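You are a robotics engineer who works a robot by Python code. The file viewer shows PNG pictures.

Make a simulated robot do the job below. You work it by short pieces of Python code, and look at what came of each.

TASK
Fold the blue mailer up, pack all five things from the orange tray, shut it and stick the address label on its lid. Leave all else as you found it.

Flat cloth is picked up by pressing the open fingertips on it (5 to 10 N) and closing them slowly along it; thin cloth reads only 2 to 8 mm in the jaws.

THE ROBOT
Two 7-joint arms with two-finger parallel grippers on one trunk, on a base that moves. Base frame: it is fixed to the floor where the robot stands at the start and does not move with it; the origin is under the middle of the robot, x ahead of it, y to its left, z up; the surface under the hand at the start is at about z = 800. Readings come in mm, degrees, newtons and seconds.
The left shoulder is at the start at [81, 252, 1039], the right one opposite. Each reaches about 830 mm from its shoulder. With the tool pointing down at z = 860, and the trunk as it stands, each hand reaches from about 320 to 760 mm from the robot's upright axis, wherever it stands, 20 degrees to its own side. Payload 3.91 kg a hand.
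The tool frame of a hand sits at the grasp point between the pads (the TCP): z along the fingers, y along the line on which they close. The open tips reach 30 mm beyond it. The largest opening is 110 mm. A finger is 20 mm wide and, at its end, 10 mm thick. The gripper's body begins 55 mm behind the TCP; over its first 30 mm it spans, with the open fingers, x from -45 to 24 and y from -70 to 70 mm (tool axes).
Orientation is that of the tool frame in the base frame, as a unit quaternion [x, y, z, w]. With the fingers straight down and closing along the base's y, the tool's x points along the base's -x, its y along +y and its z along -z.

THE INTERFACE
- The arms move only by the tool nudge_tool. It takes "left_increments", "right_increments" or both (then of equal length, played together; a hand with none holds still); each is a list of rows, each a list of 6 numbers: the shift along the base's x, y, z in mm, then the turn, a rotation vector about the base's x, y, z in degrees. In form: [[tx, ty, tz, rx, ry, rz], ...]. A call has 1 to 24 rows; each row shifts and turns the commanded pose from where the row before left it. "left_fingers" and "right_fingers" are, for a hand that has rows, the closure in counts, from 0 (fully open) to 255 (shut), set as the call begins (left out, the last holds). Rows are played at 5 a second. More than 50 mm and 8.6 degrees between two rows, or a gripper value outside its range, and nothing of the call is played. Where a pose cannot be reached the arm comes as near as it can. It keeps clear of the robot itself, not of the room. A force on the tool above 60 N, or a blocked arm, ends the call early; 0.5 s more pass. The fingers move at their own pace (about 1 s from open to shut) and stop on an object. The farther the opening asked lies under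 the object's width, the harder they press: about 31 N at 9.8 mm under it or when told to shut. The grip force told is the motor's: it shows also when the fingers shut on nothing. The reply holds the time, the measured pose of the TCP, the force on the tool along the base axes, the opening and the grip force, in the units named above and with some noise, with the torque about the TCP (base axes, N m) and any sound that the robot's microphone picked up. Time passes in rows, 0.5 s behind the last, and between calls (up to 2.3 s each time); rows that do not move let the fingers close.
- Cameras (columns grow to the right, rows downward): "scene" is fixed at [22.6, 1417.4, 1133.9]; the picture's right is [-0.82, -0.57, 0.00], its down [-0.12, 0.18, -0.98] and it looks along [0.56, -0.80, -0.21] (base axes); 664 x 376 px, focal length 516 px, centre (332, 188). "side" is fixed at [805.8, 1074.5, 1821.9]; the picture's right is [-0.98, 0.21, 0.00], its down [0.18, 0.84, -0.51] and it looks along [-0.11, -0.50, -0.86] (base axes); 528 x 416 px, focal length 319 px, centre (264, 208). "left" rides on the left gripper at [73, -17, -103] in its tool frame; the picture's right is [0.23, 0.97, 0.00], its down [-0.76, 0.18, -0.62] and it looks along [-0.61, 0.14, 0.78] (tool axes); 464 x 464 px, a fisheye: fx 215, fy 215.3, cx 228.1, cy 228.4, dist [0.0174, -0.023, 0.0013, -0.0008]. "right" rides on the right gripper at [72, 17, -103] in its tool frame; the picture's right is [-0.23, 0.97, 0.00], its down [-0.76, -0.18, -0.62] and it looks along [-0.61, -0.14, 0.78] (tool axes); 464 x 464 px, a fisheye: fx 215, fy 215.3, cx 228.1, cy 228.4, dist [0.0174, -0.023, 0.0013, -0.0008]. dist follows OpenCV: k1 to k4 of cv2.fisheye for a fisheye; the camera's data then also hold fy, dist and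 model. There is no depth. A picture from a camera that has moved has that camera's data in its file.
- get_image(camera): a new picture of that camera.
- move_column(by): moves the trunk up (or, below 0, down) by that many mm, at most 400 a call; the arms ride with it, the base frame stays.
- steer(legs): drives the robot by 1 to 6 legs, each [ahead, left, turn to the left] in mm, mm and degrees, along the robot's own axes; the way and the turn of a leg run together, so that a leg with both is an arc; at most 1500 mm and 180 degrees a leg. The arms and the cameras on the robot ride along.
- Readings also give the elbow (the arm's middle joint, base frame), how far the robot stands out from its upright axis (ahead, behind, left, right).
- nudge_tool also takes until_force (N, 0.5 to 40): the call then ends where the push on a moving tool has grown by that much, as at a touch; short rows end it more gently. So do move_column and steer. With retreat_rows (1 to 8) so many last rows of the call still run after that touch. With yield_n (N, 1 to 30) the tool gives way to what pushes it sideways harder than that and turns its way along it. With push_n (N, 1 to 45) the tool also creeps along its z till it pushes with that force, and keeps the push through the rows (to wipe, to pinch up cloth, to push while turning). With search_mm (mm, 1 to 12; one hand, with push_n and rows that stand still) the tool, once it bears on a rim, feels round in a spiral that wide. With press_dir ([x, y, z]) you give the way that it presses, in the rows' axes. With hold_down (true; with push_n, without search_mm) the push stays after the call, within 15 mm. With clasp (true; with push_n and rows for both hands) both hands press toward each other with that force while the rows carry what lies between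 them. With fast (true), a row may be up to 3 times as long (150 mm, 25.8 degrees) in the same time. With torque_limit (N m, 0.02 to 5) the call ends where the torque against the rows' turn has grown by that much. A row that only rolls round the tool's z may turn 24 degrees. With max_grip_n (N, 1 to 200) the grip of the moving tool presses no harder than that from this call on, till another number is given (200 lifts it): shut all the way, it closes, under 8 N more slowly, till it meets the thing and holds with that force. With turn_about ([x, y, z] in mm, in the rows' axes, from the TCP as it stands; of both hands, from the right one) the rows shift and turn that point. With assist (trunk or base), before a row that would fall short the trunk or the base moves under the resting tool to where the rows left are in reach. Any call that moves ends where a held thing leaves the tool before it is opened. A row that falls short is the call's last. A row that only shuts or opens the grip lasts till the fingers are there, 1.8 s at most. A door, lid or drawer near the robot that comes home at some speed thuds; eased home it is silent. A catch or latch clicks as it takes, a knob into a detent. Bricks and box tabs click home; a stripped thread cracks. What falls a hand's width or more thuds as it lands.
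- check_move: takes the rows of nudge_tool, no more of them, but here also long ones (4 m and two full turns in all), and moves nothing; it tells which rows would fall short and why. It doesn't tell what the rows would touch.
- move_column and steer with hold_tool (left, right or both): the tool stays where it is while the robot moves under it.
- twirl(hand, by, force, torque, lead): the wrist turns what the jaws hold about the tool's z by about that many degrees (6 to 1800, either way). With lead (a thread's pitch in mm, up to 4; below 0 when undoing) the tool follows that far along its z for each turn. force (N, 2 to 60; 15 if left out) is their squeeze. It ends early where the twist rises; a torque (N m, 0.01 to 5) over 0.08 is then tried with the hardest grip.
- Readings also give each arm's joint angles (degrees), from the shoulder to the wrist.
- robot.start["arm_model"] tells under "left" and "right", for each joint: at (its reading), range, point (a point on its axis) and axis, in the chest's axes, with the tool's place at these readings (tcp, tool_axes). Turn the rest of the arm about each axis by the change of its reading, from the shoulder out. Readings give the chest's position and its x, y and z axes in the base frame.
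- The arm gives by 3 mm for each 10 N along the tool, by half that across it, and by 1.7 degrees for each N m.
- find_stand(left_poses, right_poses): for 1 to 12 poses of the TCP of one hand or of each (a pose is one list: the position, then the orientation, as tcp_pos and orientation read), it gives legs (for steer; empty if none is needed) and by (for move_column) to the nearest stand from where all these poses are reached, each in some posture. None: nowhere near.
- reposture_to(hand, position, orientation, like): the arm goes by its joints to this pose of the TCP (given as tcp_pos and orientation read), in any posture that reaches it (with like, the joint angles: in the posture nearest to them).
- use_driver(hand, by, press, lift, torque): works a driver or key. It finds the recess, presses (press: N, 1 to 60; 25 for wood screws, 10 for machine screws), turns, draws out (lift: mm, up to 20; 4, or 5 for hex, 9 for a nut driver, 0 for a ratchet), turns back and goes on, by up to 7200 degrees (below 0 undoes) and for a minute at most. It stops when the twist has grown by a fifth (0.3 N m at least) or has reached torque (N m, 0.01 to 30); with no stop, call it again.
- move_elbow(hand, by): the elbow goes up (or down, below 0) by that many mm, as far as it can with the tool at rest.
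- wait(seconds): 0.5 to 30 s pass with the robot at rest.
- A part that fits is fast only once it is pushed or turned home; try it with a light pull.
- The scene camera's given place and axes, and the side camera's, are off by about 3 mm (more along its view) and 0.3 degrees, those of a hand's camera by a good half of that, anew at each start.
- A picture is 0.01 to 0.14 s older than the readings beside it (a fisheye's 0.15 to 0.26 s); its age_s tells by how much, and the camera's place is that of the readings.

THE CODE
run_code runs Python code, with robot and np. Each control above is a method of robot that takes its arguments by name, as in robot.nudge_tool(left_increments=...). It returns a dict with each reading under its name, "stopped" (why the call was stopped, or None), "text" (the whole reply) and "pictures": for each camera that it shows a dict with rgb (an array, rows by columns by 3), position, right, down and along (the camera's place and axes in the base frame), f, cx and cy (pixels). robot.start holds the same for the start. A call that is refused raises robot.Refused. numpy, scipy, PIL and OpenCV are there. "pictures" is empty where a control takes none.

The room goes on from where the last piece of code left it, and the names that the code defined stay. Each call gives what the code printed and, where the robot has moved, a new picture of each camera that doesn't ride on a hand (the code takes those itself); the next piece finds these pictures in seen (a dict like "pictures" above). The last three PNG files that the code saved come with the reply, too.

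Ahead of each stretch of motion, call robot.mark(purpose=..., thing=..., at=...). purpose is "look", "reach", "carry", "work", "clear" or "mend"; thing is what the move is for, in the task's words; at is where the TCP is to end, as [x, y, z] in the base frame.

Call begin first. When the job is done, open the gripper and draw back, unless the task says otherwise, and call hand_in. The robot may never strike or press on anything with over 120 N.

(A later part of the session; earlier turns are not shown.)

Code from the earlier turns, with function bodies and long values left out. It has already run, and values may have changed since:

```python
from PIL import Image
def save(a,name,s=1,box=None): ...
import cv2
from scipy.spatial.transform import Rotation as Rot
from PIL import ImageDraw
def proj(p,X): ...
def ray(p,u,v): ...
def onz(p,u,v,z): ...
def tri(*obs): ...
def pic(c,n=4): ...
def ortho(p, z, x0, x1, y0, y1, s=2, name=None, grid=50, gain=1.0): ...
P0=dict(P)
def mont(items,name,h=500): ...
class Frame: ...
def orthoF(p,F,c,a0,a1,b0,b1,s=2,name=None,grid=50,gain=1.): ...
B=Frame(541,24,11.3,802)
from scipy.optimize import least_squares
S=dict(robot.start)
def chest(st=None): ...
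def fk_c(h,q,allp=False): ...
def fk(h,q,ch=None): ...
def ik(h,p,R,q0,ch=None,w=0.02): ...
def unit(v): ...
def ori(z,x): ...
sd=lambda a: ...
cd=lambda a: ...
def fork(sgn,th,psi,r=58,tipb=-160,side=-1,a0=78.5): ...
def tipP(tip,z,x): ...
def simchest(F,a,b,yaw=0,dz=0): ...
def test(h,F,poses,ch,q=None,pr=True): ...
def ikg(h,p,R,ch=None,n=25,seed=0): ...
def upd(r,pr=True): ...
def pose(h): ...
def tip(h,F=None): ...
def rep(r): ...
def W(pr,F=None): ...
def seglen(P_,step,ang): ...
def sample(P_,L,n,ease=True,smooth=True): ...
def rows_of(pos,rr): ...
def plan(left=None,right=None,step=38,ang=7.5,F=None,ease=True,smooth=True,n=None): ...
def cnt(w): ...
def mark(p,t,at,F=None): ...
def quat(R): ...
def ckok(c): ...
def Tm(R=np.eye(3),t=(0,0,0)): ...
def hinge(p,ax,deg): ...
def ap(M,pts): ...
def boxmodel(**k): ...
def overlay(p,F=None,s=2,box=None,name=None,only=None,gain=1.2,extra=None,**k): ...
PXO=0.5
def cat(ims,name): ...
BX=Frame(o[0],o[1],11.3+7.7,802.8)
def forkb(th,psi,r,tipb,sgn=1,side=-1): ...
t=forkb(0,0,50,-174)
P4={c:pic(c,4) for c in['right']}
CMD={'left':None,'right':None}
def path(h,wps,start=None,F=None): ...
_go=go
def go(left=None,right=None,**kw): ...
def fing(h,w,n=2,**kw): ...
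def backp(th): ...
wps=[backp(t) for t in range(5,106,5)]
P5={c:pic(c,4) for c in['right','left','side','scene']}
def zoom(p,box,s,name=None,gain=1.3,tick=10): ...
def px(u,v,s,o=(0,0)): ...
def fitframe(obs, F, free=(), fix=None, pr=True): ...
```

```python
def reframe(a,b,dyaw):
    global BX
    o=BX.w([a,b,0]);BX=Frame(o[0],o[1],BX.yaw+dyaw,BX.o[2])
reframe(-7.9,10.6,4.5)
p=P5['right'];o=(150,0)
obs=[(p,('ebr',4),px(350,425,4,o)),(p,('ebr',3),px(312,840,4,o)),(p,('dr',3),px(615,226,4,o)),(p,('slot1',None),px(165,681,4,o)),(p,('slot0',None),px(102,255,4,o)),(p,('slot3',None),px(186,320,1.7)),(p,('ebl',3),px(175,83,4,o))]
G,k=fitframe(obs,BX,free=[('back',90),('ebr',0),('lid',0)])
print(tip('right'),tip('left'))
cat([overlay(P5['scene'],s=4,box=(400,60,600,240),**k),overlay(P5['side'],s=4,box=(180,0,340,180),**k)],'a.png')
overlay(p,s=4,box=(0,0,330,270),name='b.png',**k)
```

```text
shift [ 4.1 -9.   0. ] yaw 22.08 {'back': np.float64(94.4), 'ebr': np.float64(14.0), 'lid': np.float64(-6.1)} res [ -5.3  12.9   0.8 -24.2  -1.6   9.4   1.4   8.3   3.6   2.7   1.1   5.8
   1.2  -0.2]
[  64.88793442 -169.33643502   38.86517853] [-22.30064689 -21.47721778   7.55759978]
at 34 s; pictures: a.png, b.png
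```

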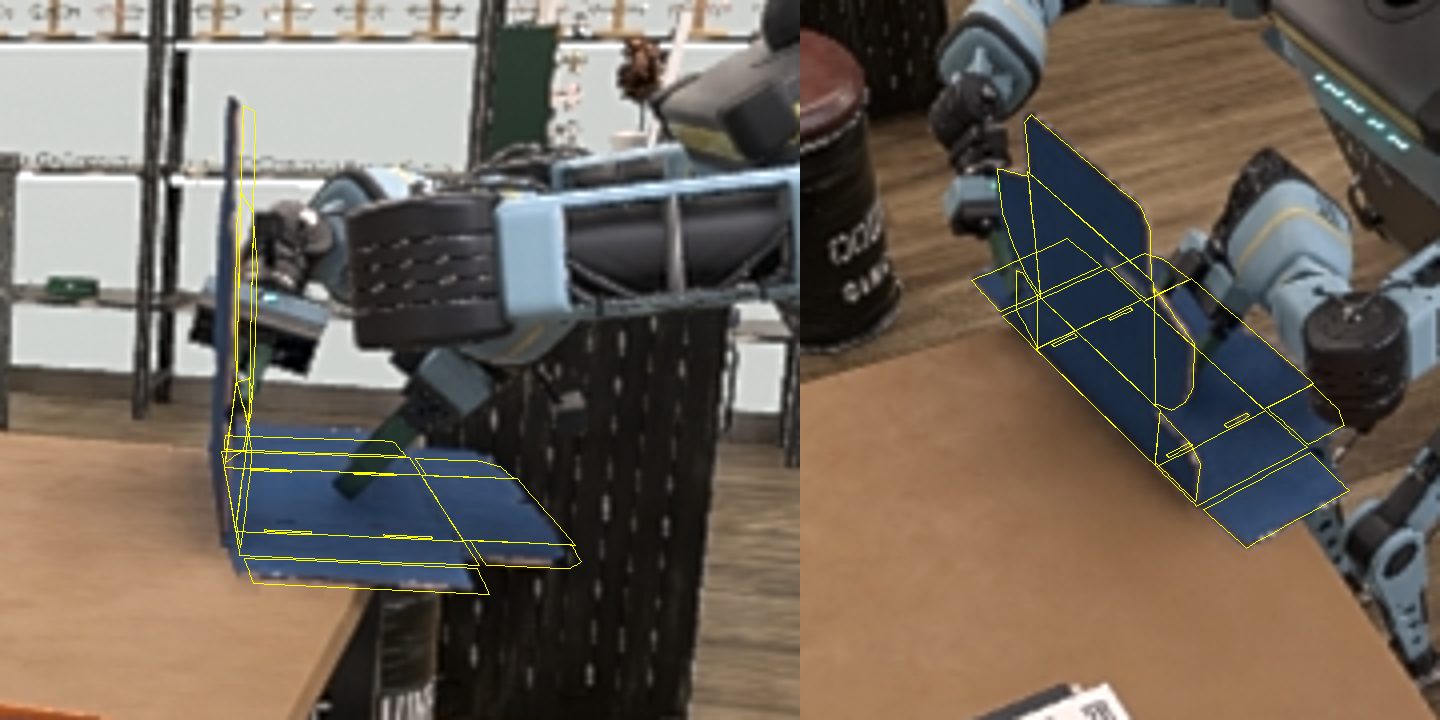

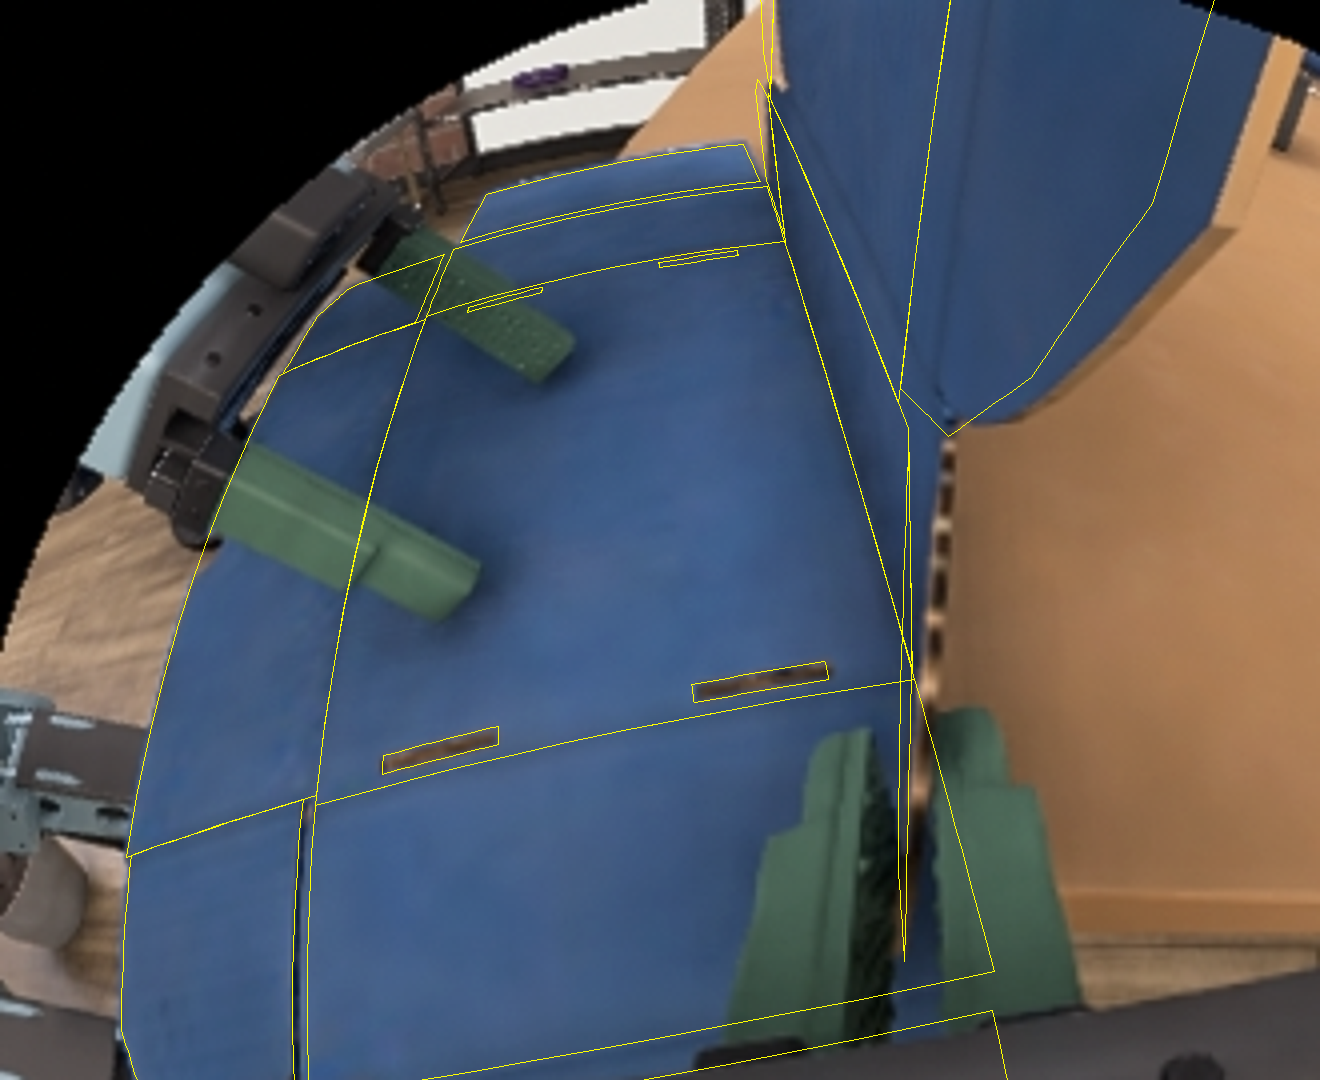

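```python
def local(h,cmd=True):
    p,R=(CMD[h] if cmd and CMD[h] is not None else pose(h));return BX.l(p),BX.R.T@R
def rotabout(pr,pt,ax,deg):
    R=Rot.from_rotvec(np.radians(deg)*unit(ax)).as_matrix();pt=np.array(pt,float);return pt+R@(pr[0]-pt),R@pr[1]
l0=local('right');print(l0[0]+30*l0[1][:,2])
l0=(l0[0]+[2,-2,0],l0[1])
wps=[l0]+[rotabout(l0,[78.5,0,-1],[0,-1,0],d) for d in(3,6,9)]
mark('work','blue mailer',wps[-1][0])
go(right=wps,ang=1.5,step=1.5,rw=0,still=3)
P5={c:pic(c,4) for c in['right','scene']}
cat([overlay(P5['scene'],s=4,box=(400,60,600,240),back=113),overlay(P5['right'],s=2.6,box=(0,0,330,280),back=113)],'a.png')
```

```text
[  62.69623678 -166.03090792   39.5688847 ]
t 36.9 stopped None
  left tip [-21.2 -19.9   7. ] z [ 0.63 -0.13 -0.77] F [-3.3  8.4 15.2] M [ 0.21 -0.04  0.27] w 99.4 g 0.1 q [117, 14, -98, 129, 41, -99, 106]
  right tip [  61.3 -171.5   36.2] z [ 0.29  0.82 -0.48] F [ 3.6 -6.9 -1.3] M [ 0.01  0.07 -0.2 ] w 2.7 g 13.5 q [104, 63, -83, 109, -55, 35, -83]
  > right joints allow a turn about the tool's z of: [310.0, -100.0]
at 37 s; pictures: scene, side, a.png
```

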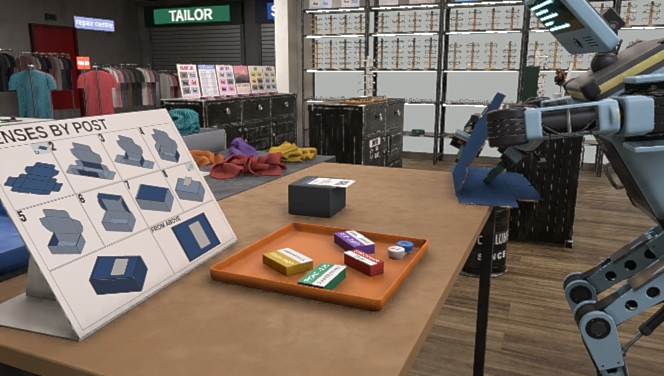

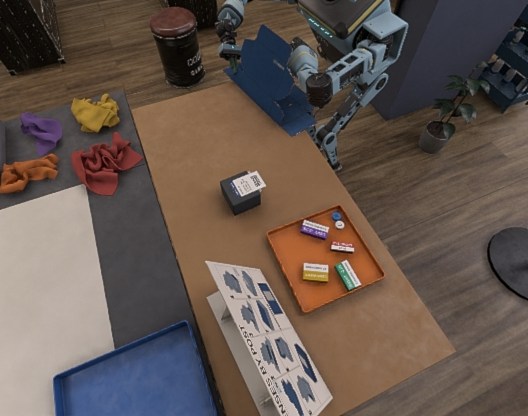

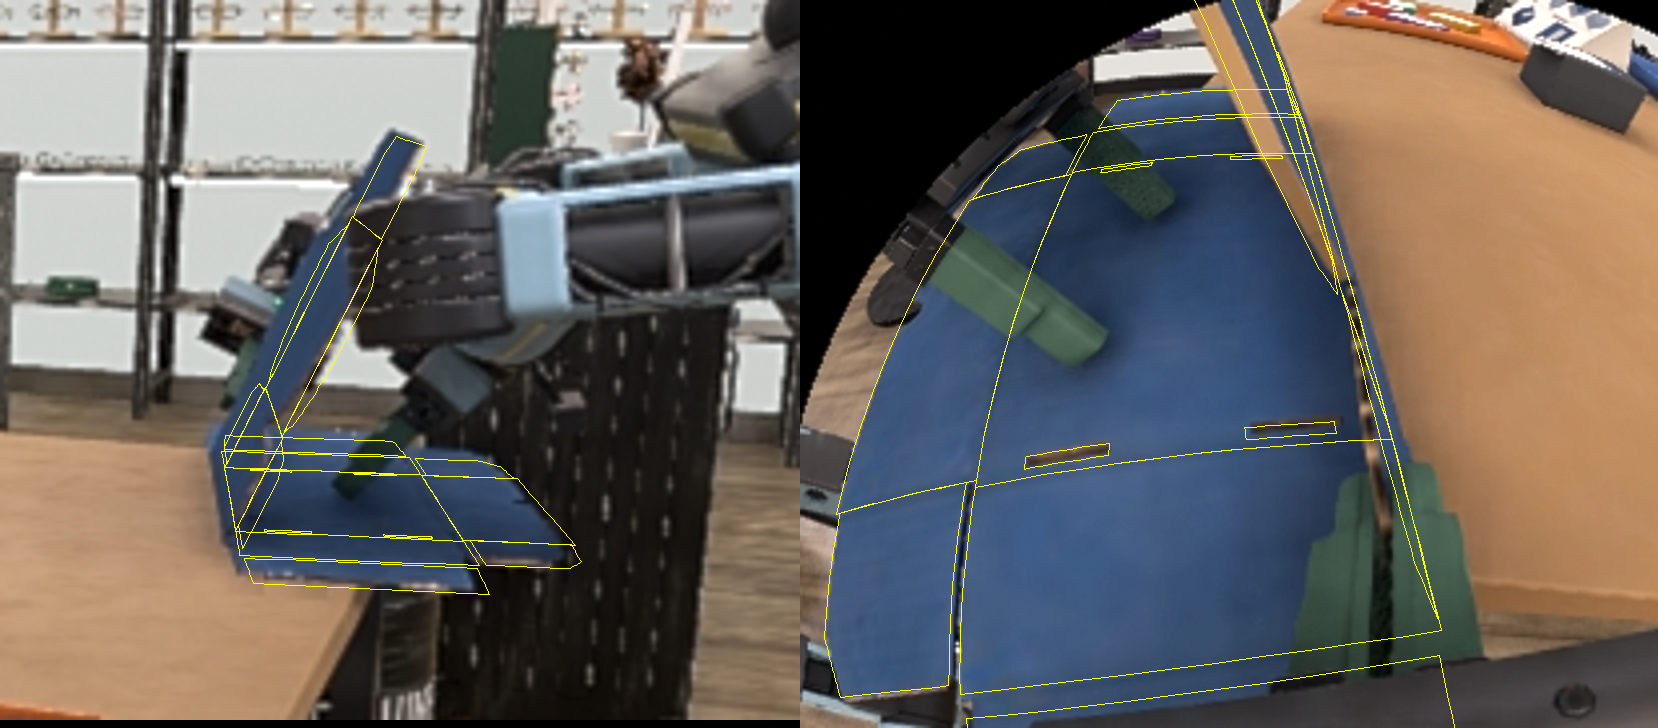

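```python
mark('clear','blue mailer',local('right')[0])
fing('right',64,4)
P5={c:pic(c,4) for c in['right','scene','side']}
# calibrate fixed cameras' small rotation offsets against the flat blank (kept for later)
cat([overlay(P5['scene'],s=4,box=(400,60,600,240),back=90),overlay(P5['right'],s=2.6,box=(0,0,380,280),back=90)],'a.png')
B0=Frame(*B.w([-0.7,-1.5,0])[:2],11.4,802.8)
cat([overlay(P0['scene'],B0,s=5,box=(330,160,530,230)),overlay(P0['side'],B0,s=5,box=(180,65,330,175))],'b.png')
```

```text
t 38.5 stopped None
  left tip [-21.8 -20.5   6.1] z [ 0.63 -0.13 -0.77] F [-2.6  3.4 16.6] M [ 0.26 -0.17  0.23] w 100.1 g 0.1 q [117, 14, -98, 129, 41, -99, 106]
  right tip [  60.3 -166.1   36.4] z [ 0.28  0.83 -0.48] F [ 1.7  0.2 -0.4] M [-0.    0.04 -0.01] w 63.9 g 0.6 q [104, 62, -83, 109, -55, 35, -83]
  > right joints allow a turn about the tool's z of: [310.0, -100.0]
at 39 s; pictures: scene, side, a.png, b.png
```

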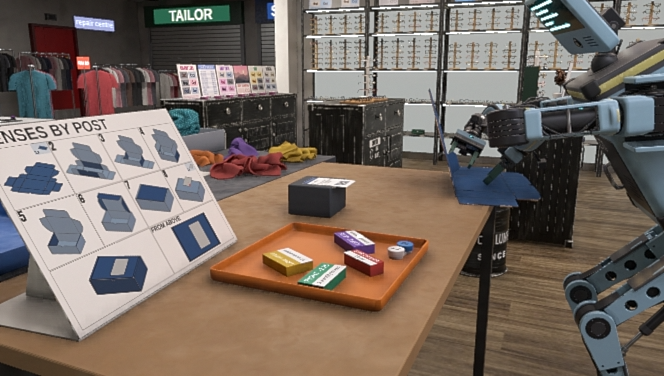

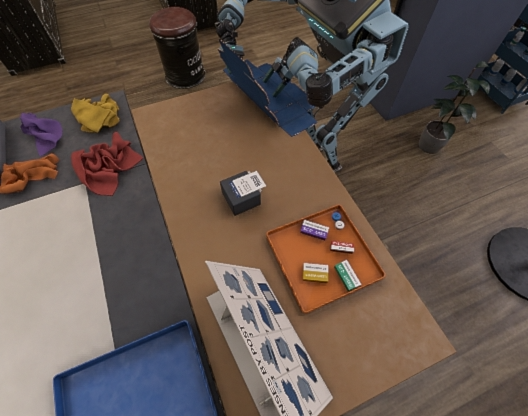

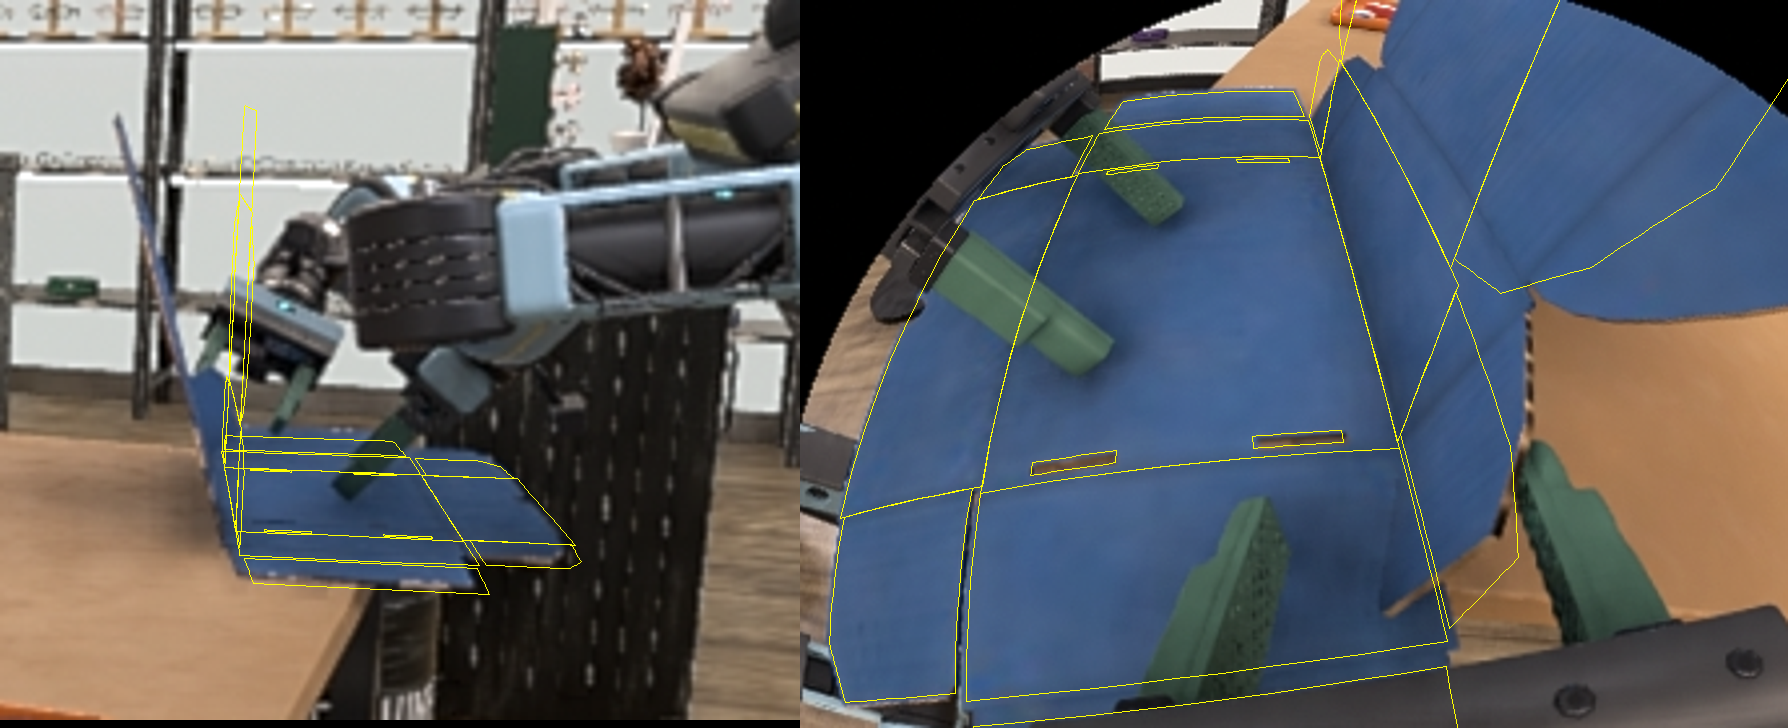

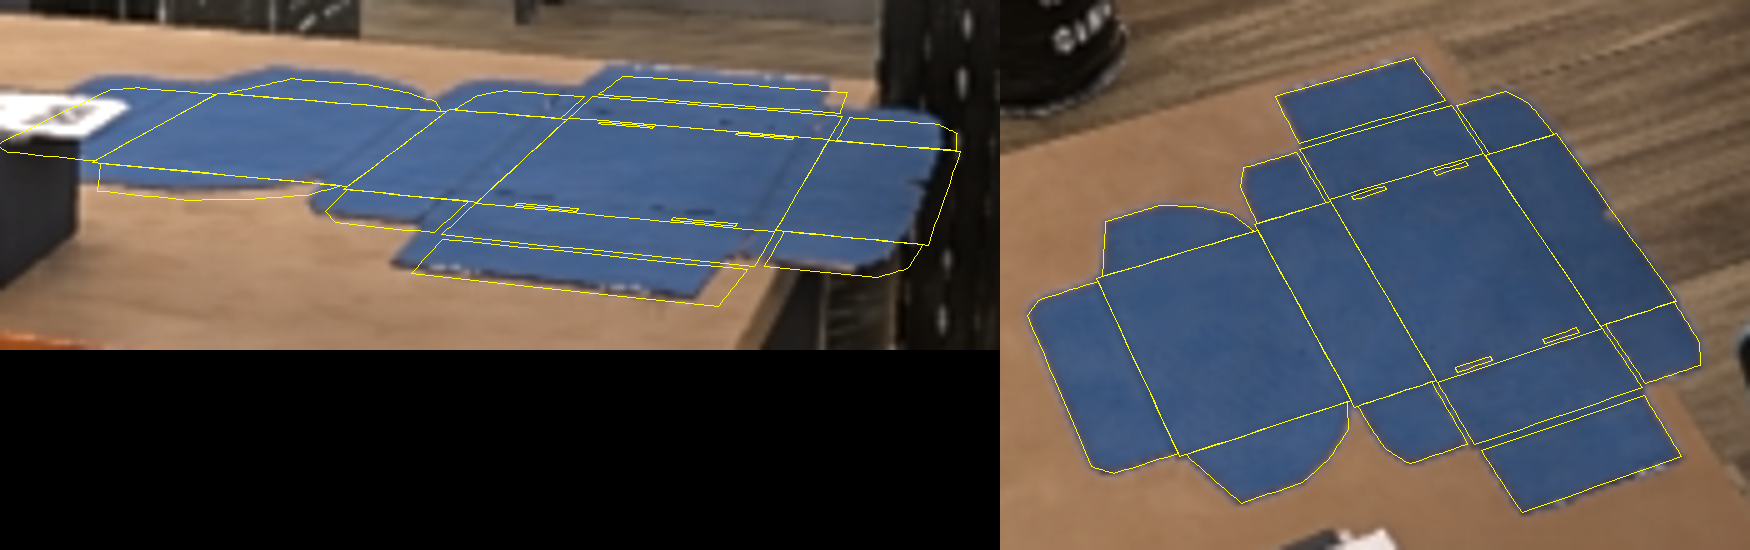

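```python
_pic=pic
def pic(c,n=4):
    p=_pic(c,n)
    if c=='scene': p['cx']-=3.6;p['cy']-=2.3
    return p
for D_ in(P0,P5): D_['scene']['cx']-=3.6;D_['scene']['cy']-=2.3
def meanF(h='right',s=1.0):
    r=upd(robot.wait(seconds=s),pr=False);print(h,'F',(BX.R.T@np.array(S[h+'_contact_force'])).round(2),'M',(BX.R.T@np.array(S[h+'_moment'])).round(3))
Pprev=P5
fing('right',110,4)
P5={c:pic(c,4) for c in['right','scene','side']}
cat([overlay(Pprev['scene'],s=4,box=(380,60,560,240),back=74),overlay(P5['scene'],s=4,box=(380,60,560,240),back=60)],'a.png')
overlay(P5['right'],s=2.6,box=(0,0,464,280),back=60,name='b.png')
```

```text
t 39.9 stopped None
  left tip [-21.8 -20.6   6.1] z [ 0.63 -0.14 -0.77] F [-2.2  3.  15.9] M [ 0.26 -0.16  0.24] w 100.1 g 0.1 q [117, 14, -98, 129, 41, -99, 106]
  right tip [  60.7 -166.2   36.9] z [ 0.29  0.83 -0.48] F [ 0.4 -0.3  0.5] M [-0.01  0.   -0.05] w 109.8 g 0.2 q [104, 62, -83, 109, -55, 35, -83]
  > right joints allow a turn about the tool's z of: [310.0, -100.0]
at 40 s; pictures: scene, side, a.png, b.png
```

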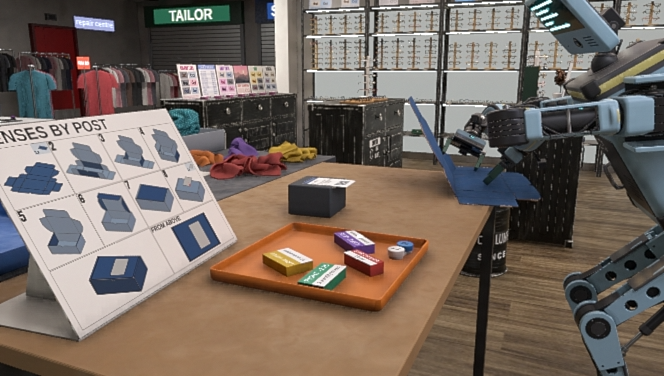

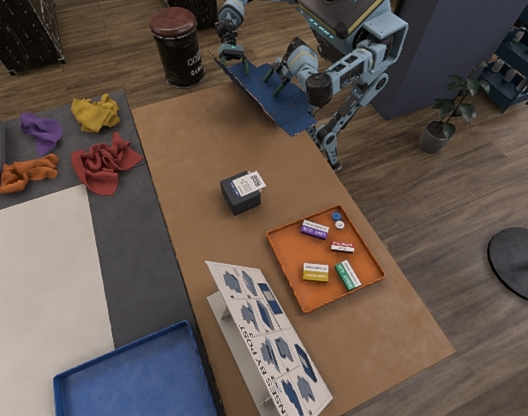

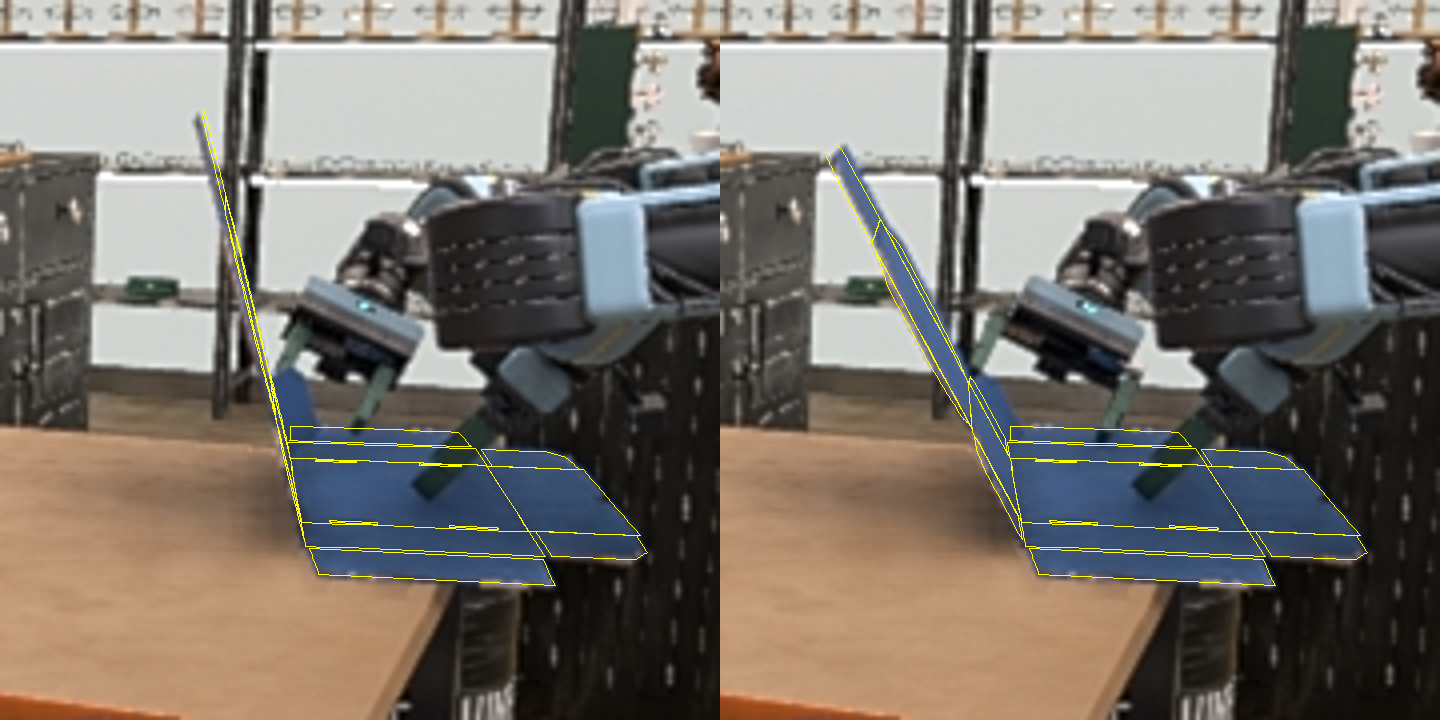

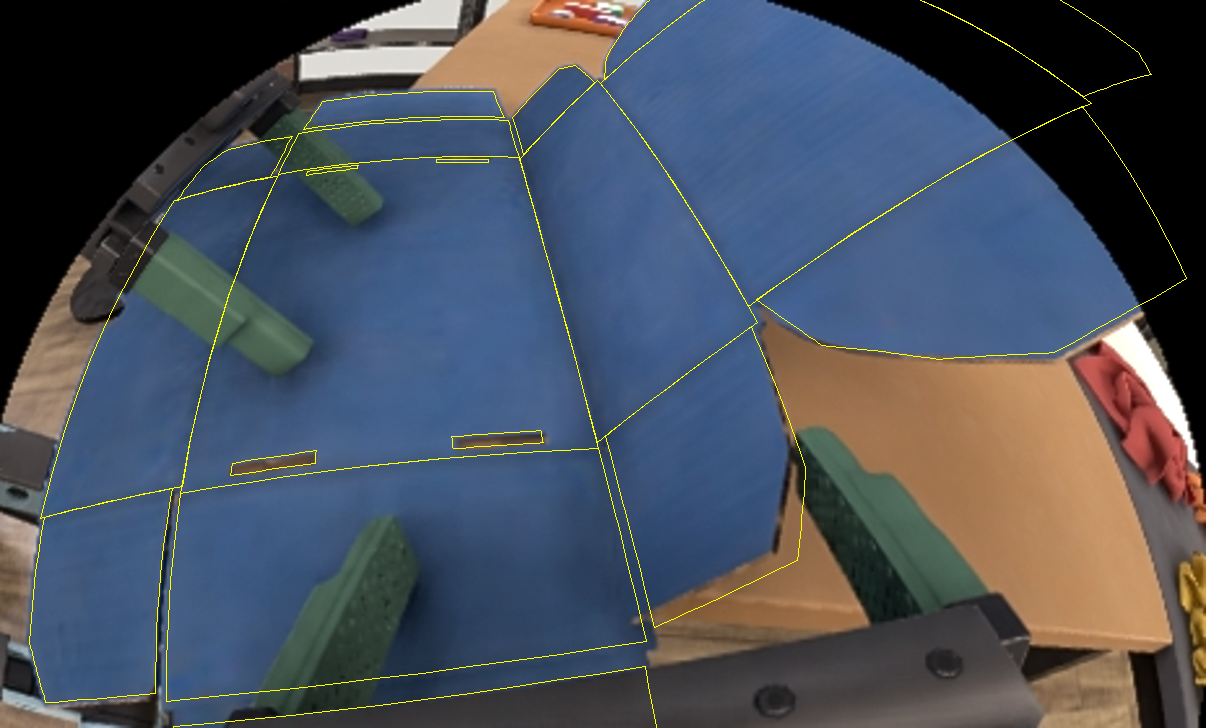

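```python
t=forkb(64,42,40,-162)
mark('work','blue mailer',t[0])
go(right=[forkb(90,38,41,-165),t],rw=46,ang=7)
r=upd(robot.nudge_tool(right_increments=[[0]*6]*3,right_fingers=255,max_grip_n=40))
P5={c:pic(c,3) for c in['right']}
overlay(P5['right'],s=2,back=64,name='b.png')
go(right=[forkb(a,42,40,-162) for a in range(70,138,6)],dry=True)
```

```text
t 42.2 stopped None
  left tip [-21.8 -20.7   6.1] z [ 0.63 -0.14 -0.77] F [-1.2  3.3 16.5] M [ 0.27 -0.19  0.24] w 100.1 g 0.0 q [117, 14, -98, 129, 41, -99, 106]
  right tip [  96.7 -162.5   36.7] z [-0.3   0.75 -0.6 ] F [-0.3  0.3 -1.1] M [-0.04 -0.01 -0.02] w 45.7 g 0.0 q [116, 36, -90, 66, -40, 83, -59]
  > right joints allow a turn about the tool's z of: [250.0, -120.0]
t 43.3 stopped None
  left tip [-21.7 -20.6   6.1] z [ 0.63 -0.13 -0.77] F [-3.   3.2 17.4] M [ 0.27 -0.17  0.26] w 100.1 g 0.0 q [117, 14, -98, 129, 41, -99, 106]
  right tip [  99.2 -164.2   34.2] z [-0.29  0.75 -0.6 ] F [ 1.  -4.4  0.3] M [-0.03 -0.07 -0.11] w 2.1 g 31.1 q [116, 36, -90, 65, -40, 83, -59]
  > right joints allow a turn about the tool's z of: [250.0, -120.0]
11 rows every row is in reach
at 43 s; pictures: scene, side, b.png
```

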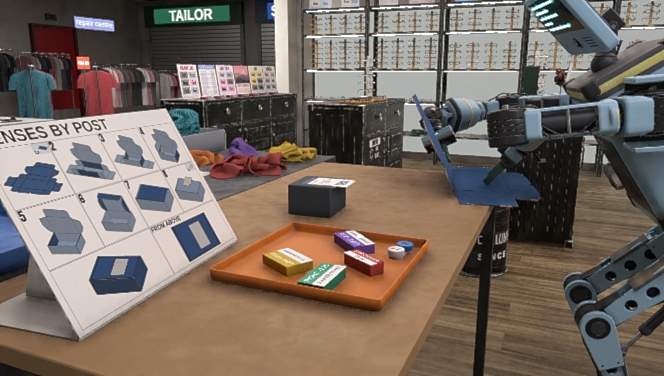

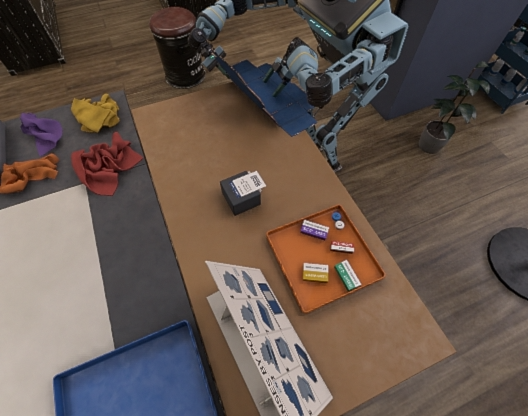

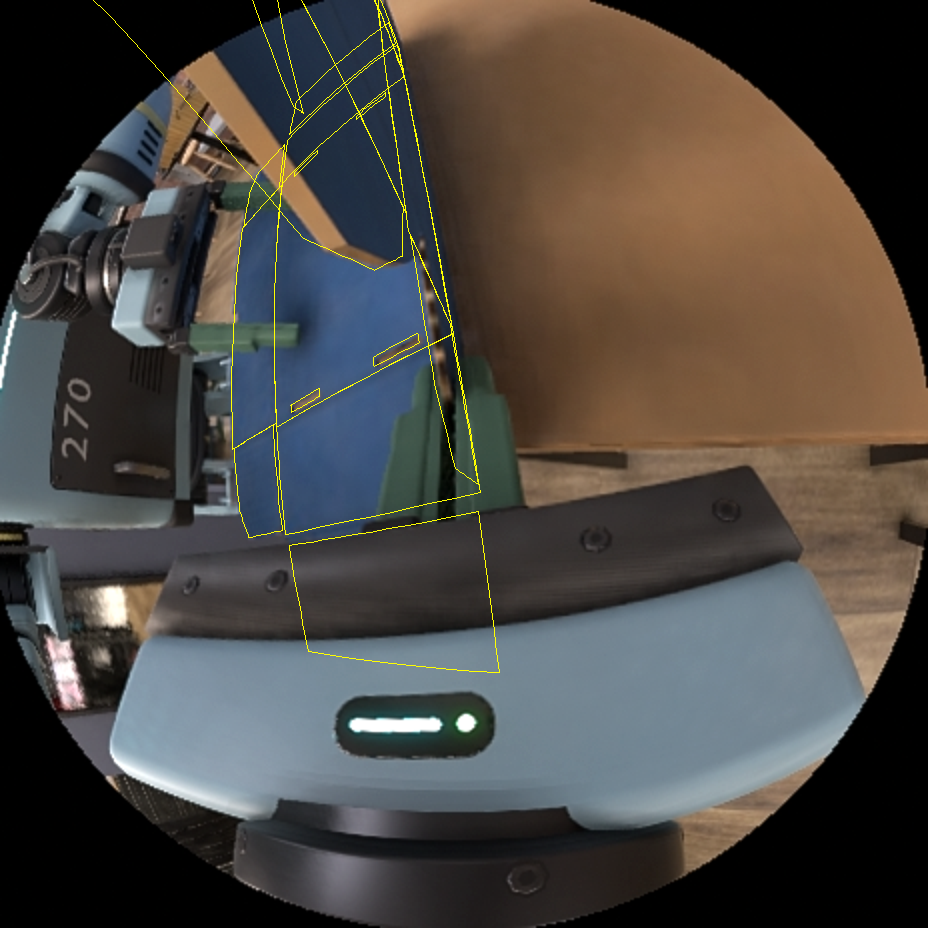

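```python
wps=[forkb(a,42,40,-163) for a in list(range(70,138,6))+[138]]
mark('work','blue mailer',wps[-1][0])
go(right=wps,ang=5.5,still=3)
P5={c:pic(c,3) for c in['right','scene']}
cat([overlay(P5['scene'],s=4,box=(420,60,600,240),back=138),overlay(P5['right'],s=1.6,back=138)],'a.png')
```

```text
t 47.0 stopped None
  left tip [-22.  -21.1   6.2] z [ 0.62 -0.14 -0.77] F [-1.8  4.1 15.4] M [ 0.21 -0.15 -0.04] w 100.1 g 0.1 q [117, 14, -98, 129, 41, -98, 106]
  right tip [  50.7 -163.4   28.3] z [ 0.49  0.74 -0.46] F [ 2.7 -5.3  2.8] M [0.23 0.52 0.24] w 2.5 g 31.3 q [107, 66, -92, 121, -90, 16, -72]
  > right joints allow a turn about the tool's z of: [240.0, -100.0]
at 47 s; pictures: scene, side, a.png
```

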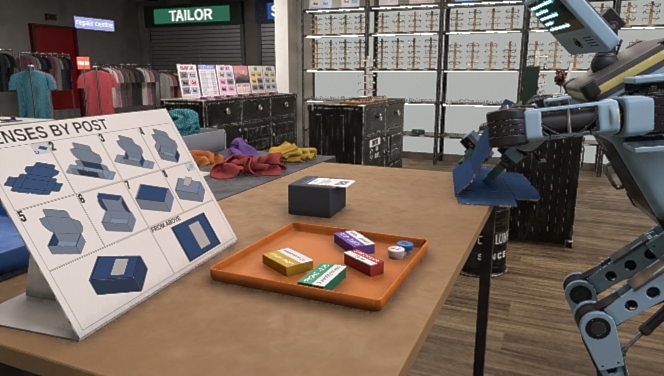

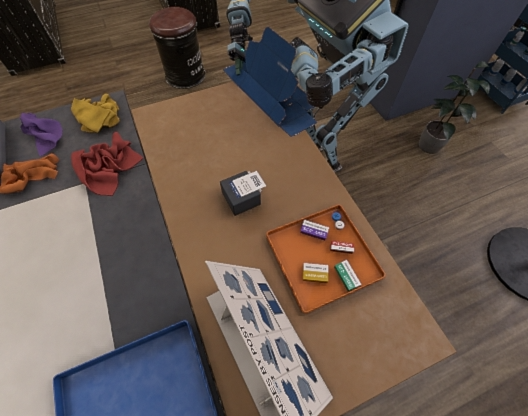

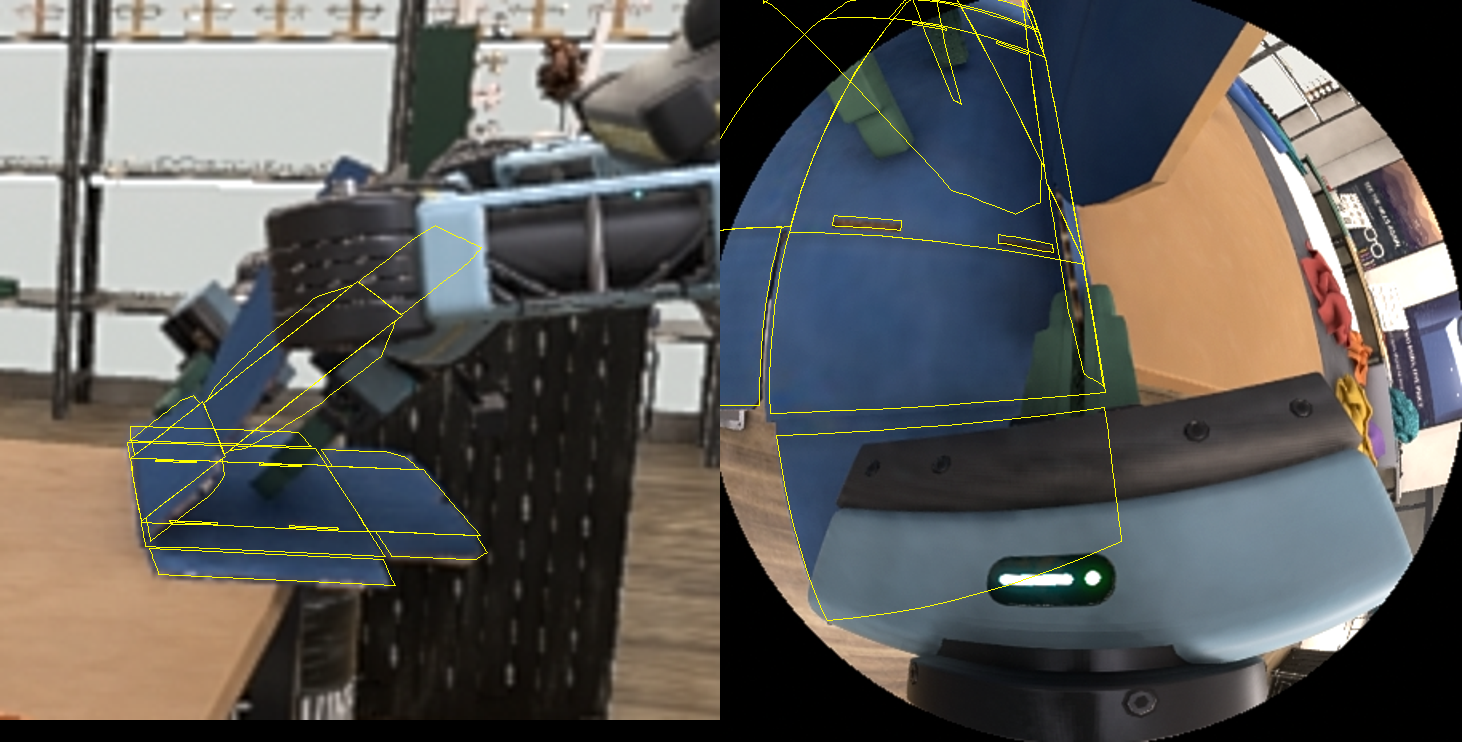

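```python
wps=[forkb(a,42,40,-163) for a in (130,120,110,100,92)]
mark('clear','blue mailer',wps[-1][0])
go(right=wps,ang=8)
fing('right',50,3)
P5={c:pic(c,3) for c in['right','scene']}
cat([overlay(P5['scene'],s=4,box=(400,60,580,240),back=90),overlay(P5['right'],s=1.6,back=90)],'a.png')
```

```text
t 48.9 stopped None
  left tip [-21.  -21.6   5.6] z [ 0.63 -0.14 -0.77] F [-0.6  5.1 17.4] M [ 0.24 -0.18  0.13] w 100.2 g 0.2 q [117, 14, -98, 129, 41, -99, 106]
  right tip [  80.1 -164.    38.9] z [ 0.03  0.75 -0.66] F [ 3.3 -6.8 -1.1] M [ 0.26 -0.09 -0.16] w 2.5 g 31.2 q [116, 51, -89, 94, -53, 57, -66]
  > right joints allow a turn about the tool's z of: [270.0, -110.0]
  > the left forearm leant on something, up to 8 N
t 50.9 stopped None
  left tip [-21.  -21.6   5.6] z [ 0.63 -0.14 -0.77] F [-1.  3. 16.] M [ 0.24 -0.19  0.16] w 100.2 g 0.0 q [117, 14, -98, 129, 41, -99, 106]
  right tip [  79.8 -163.6   39.3] z [ 0.03  0.75 -0.66] F [ 0.8  0.2 -0.6] M [-0.01  0.03  0.02] w 49.9 g 0.2 q [116, 51, -89, 94, -53, 57, -66]
  > right joints allow a turn about the tool's z of: [270.0, -110.0]
at 51 s; pictures: scene, side, a.png
```

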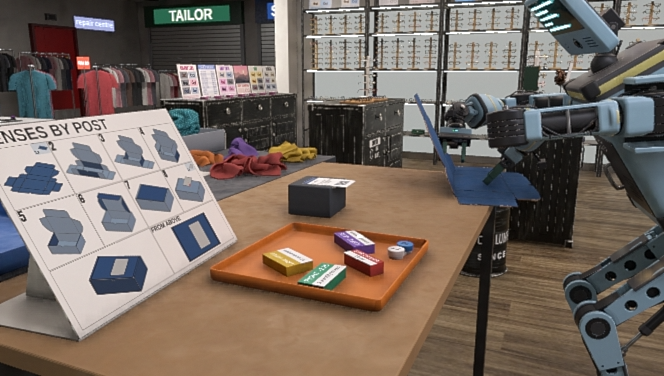

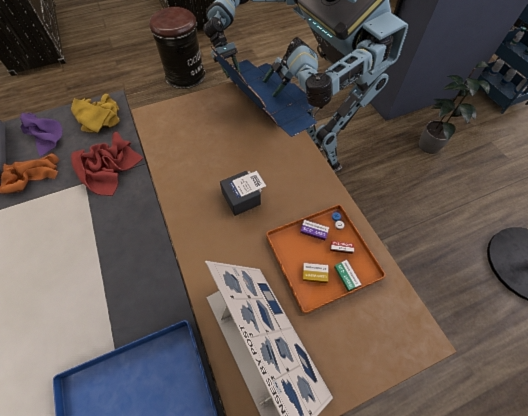

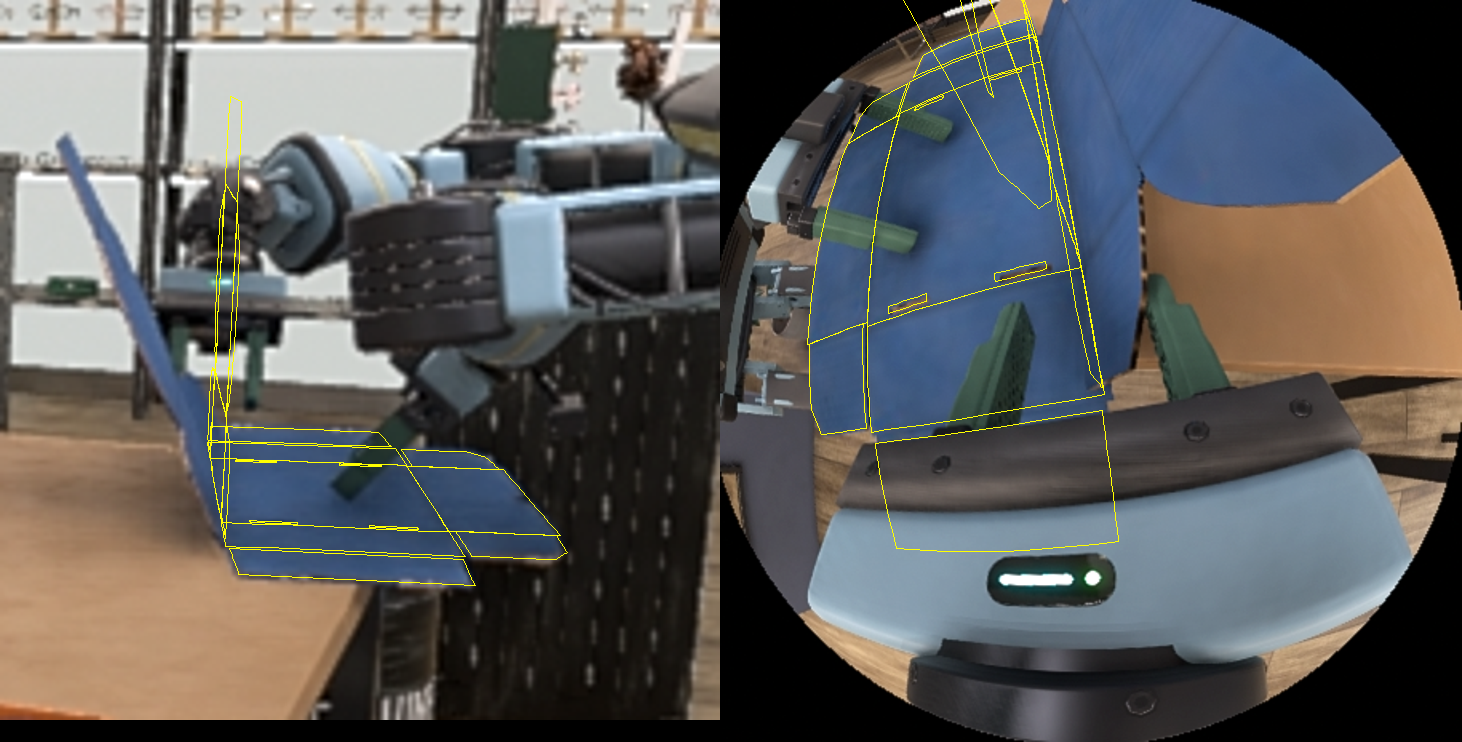

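```python
Pa=P5
fing('right',90,3)
P5={c:pic(c,4) for c in['right','scene']}
def edgefit(p,F,key,rng,names,**k):
    # score model edges against the image gradient
    g=cv2.GaussianBlur(p['rgb'].astype('float32'),(0,0),.8);gx=cv2.Sobel(g,-1,1,0);gy=cv2.Sobel(g,-1,0,1);mag=np.sqrt((gx**2+gy**2).sum(2));sc=[]
    for v in rng:
        kk=dict(k);kk[key]=v;m=boxmodel(**kk);pts=np.concatenate([np.linspace(a,b,15) for n in names for a,b in zip(m[n],np.roll(m[n],-1,0))])
        uv=proj(p,F.w(pts)).astype('float32');sc.append(cv2.remap(mag,uv[None,:,0],uv[None,:,1],cv2.INTER_LINEAR).mean())
    return rng[int(np.argmax(sc))]
cat([overlay(Pa['scene'],s=5,box=(380,80,520,210),back=66),overlay(P5['scene'],s=5,box=(380,80,520,210),back=60)],'a.png')
overlay(P5['right'],s=3,box=(100,0,464,280),back=60,name='b.png')
```

```text
t 52.0 stopped None
  left tip [-21.  -21.6   5.6] z [ 0.63 -0.14 -0.77] F [-0.5  3.2 16.9] M [ 0.25 -0.21  0.22] w 100.2 g 0.0 q [117, 14, -98, 129, 41, -99, 106]
  right tip [  78.1 -164.2   39.1] z [ 0.04  0.75 -0.66] F [-0.6 -0.3  0. ] M [0.02 0.04 0.  ] w 90.3 g 0.1 q [116, 51, -89, 94, -53, 57, -66]
  > right joints allow a turn about the tool's z of: [270.0, -110.0]
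at 52 s; pictures: scene, side, a.png, b.png
```

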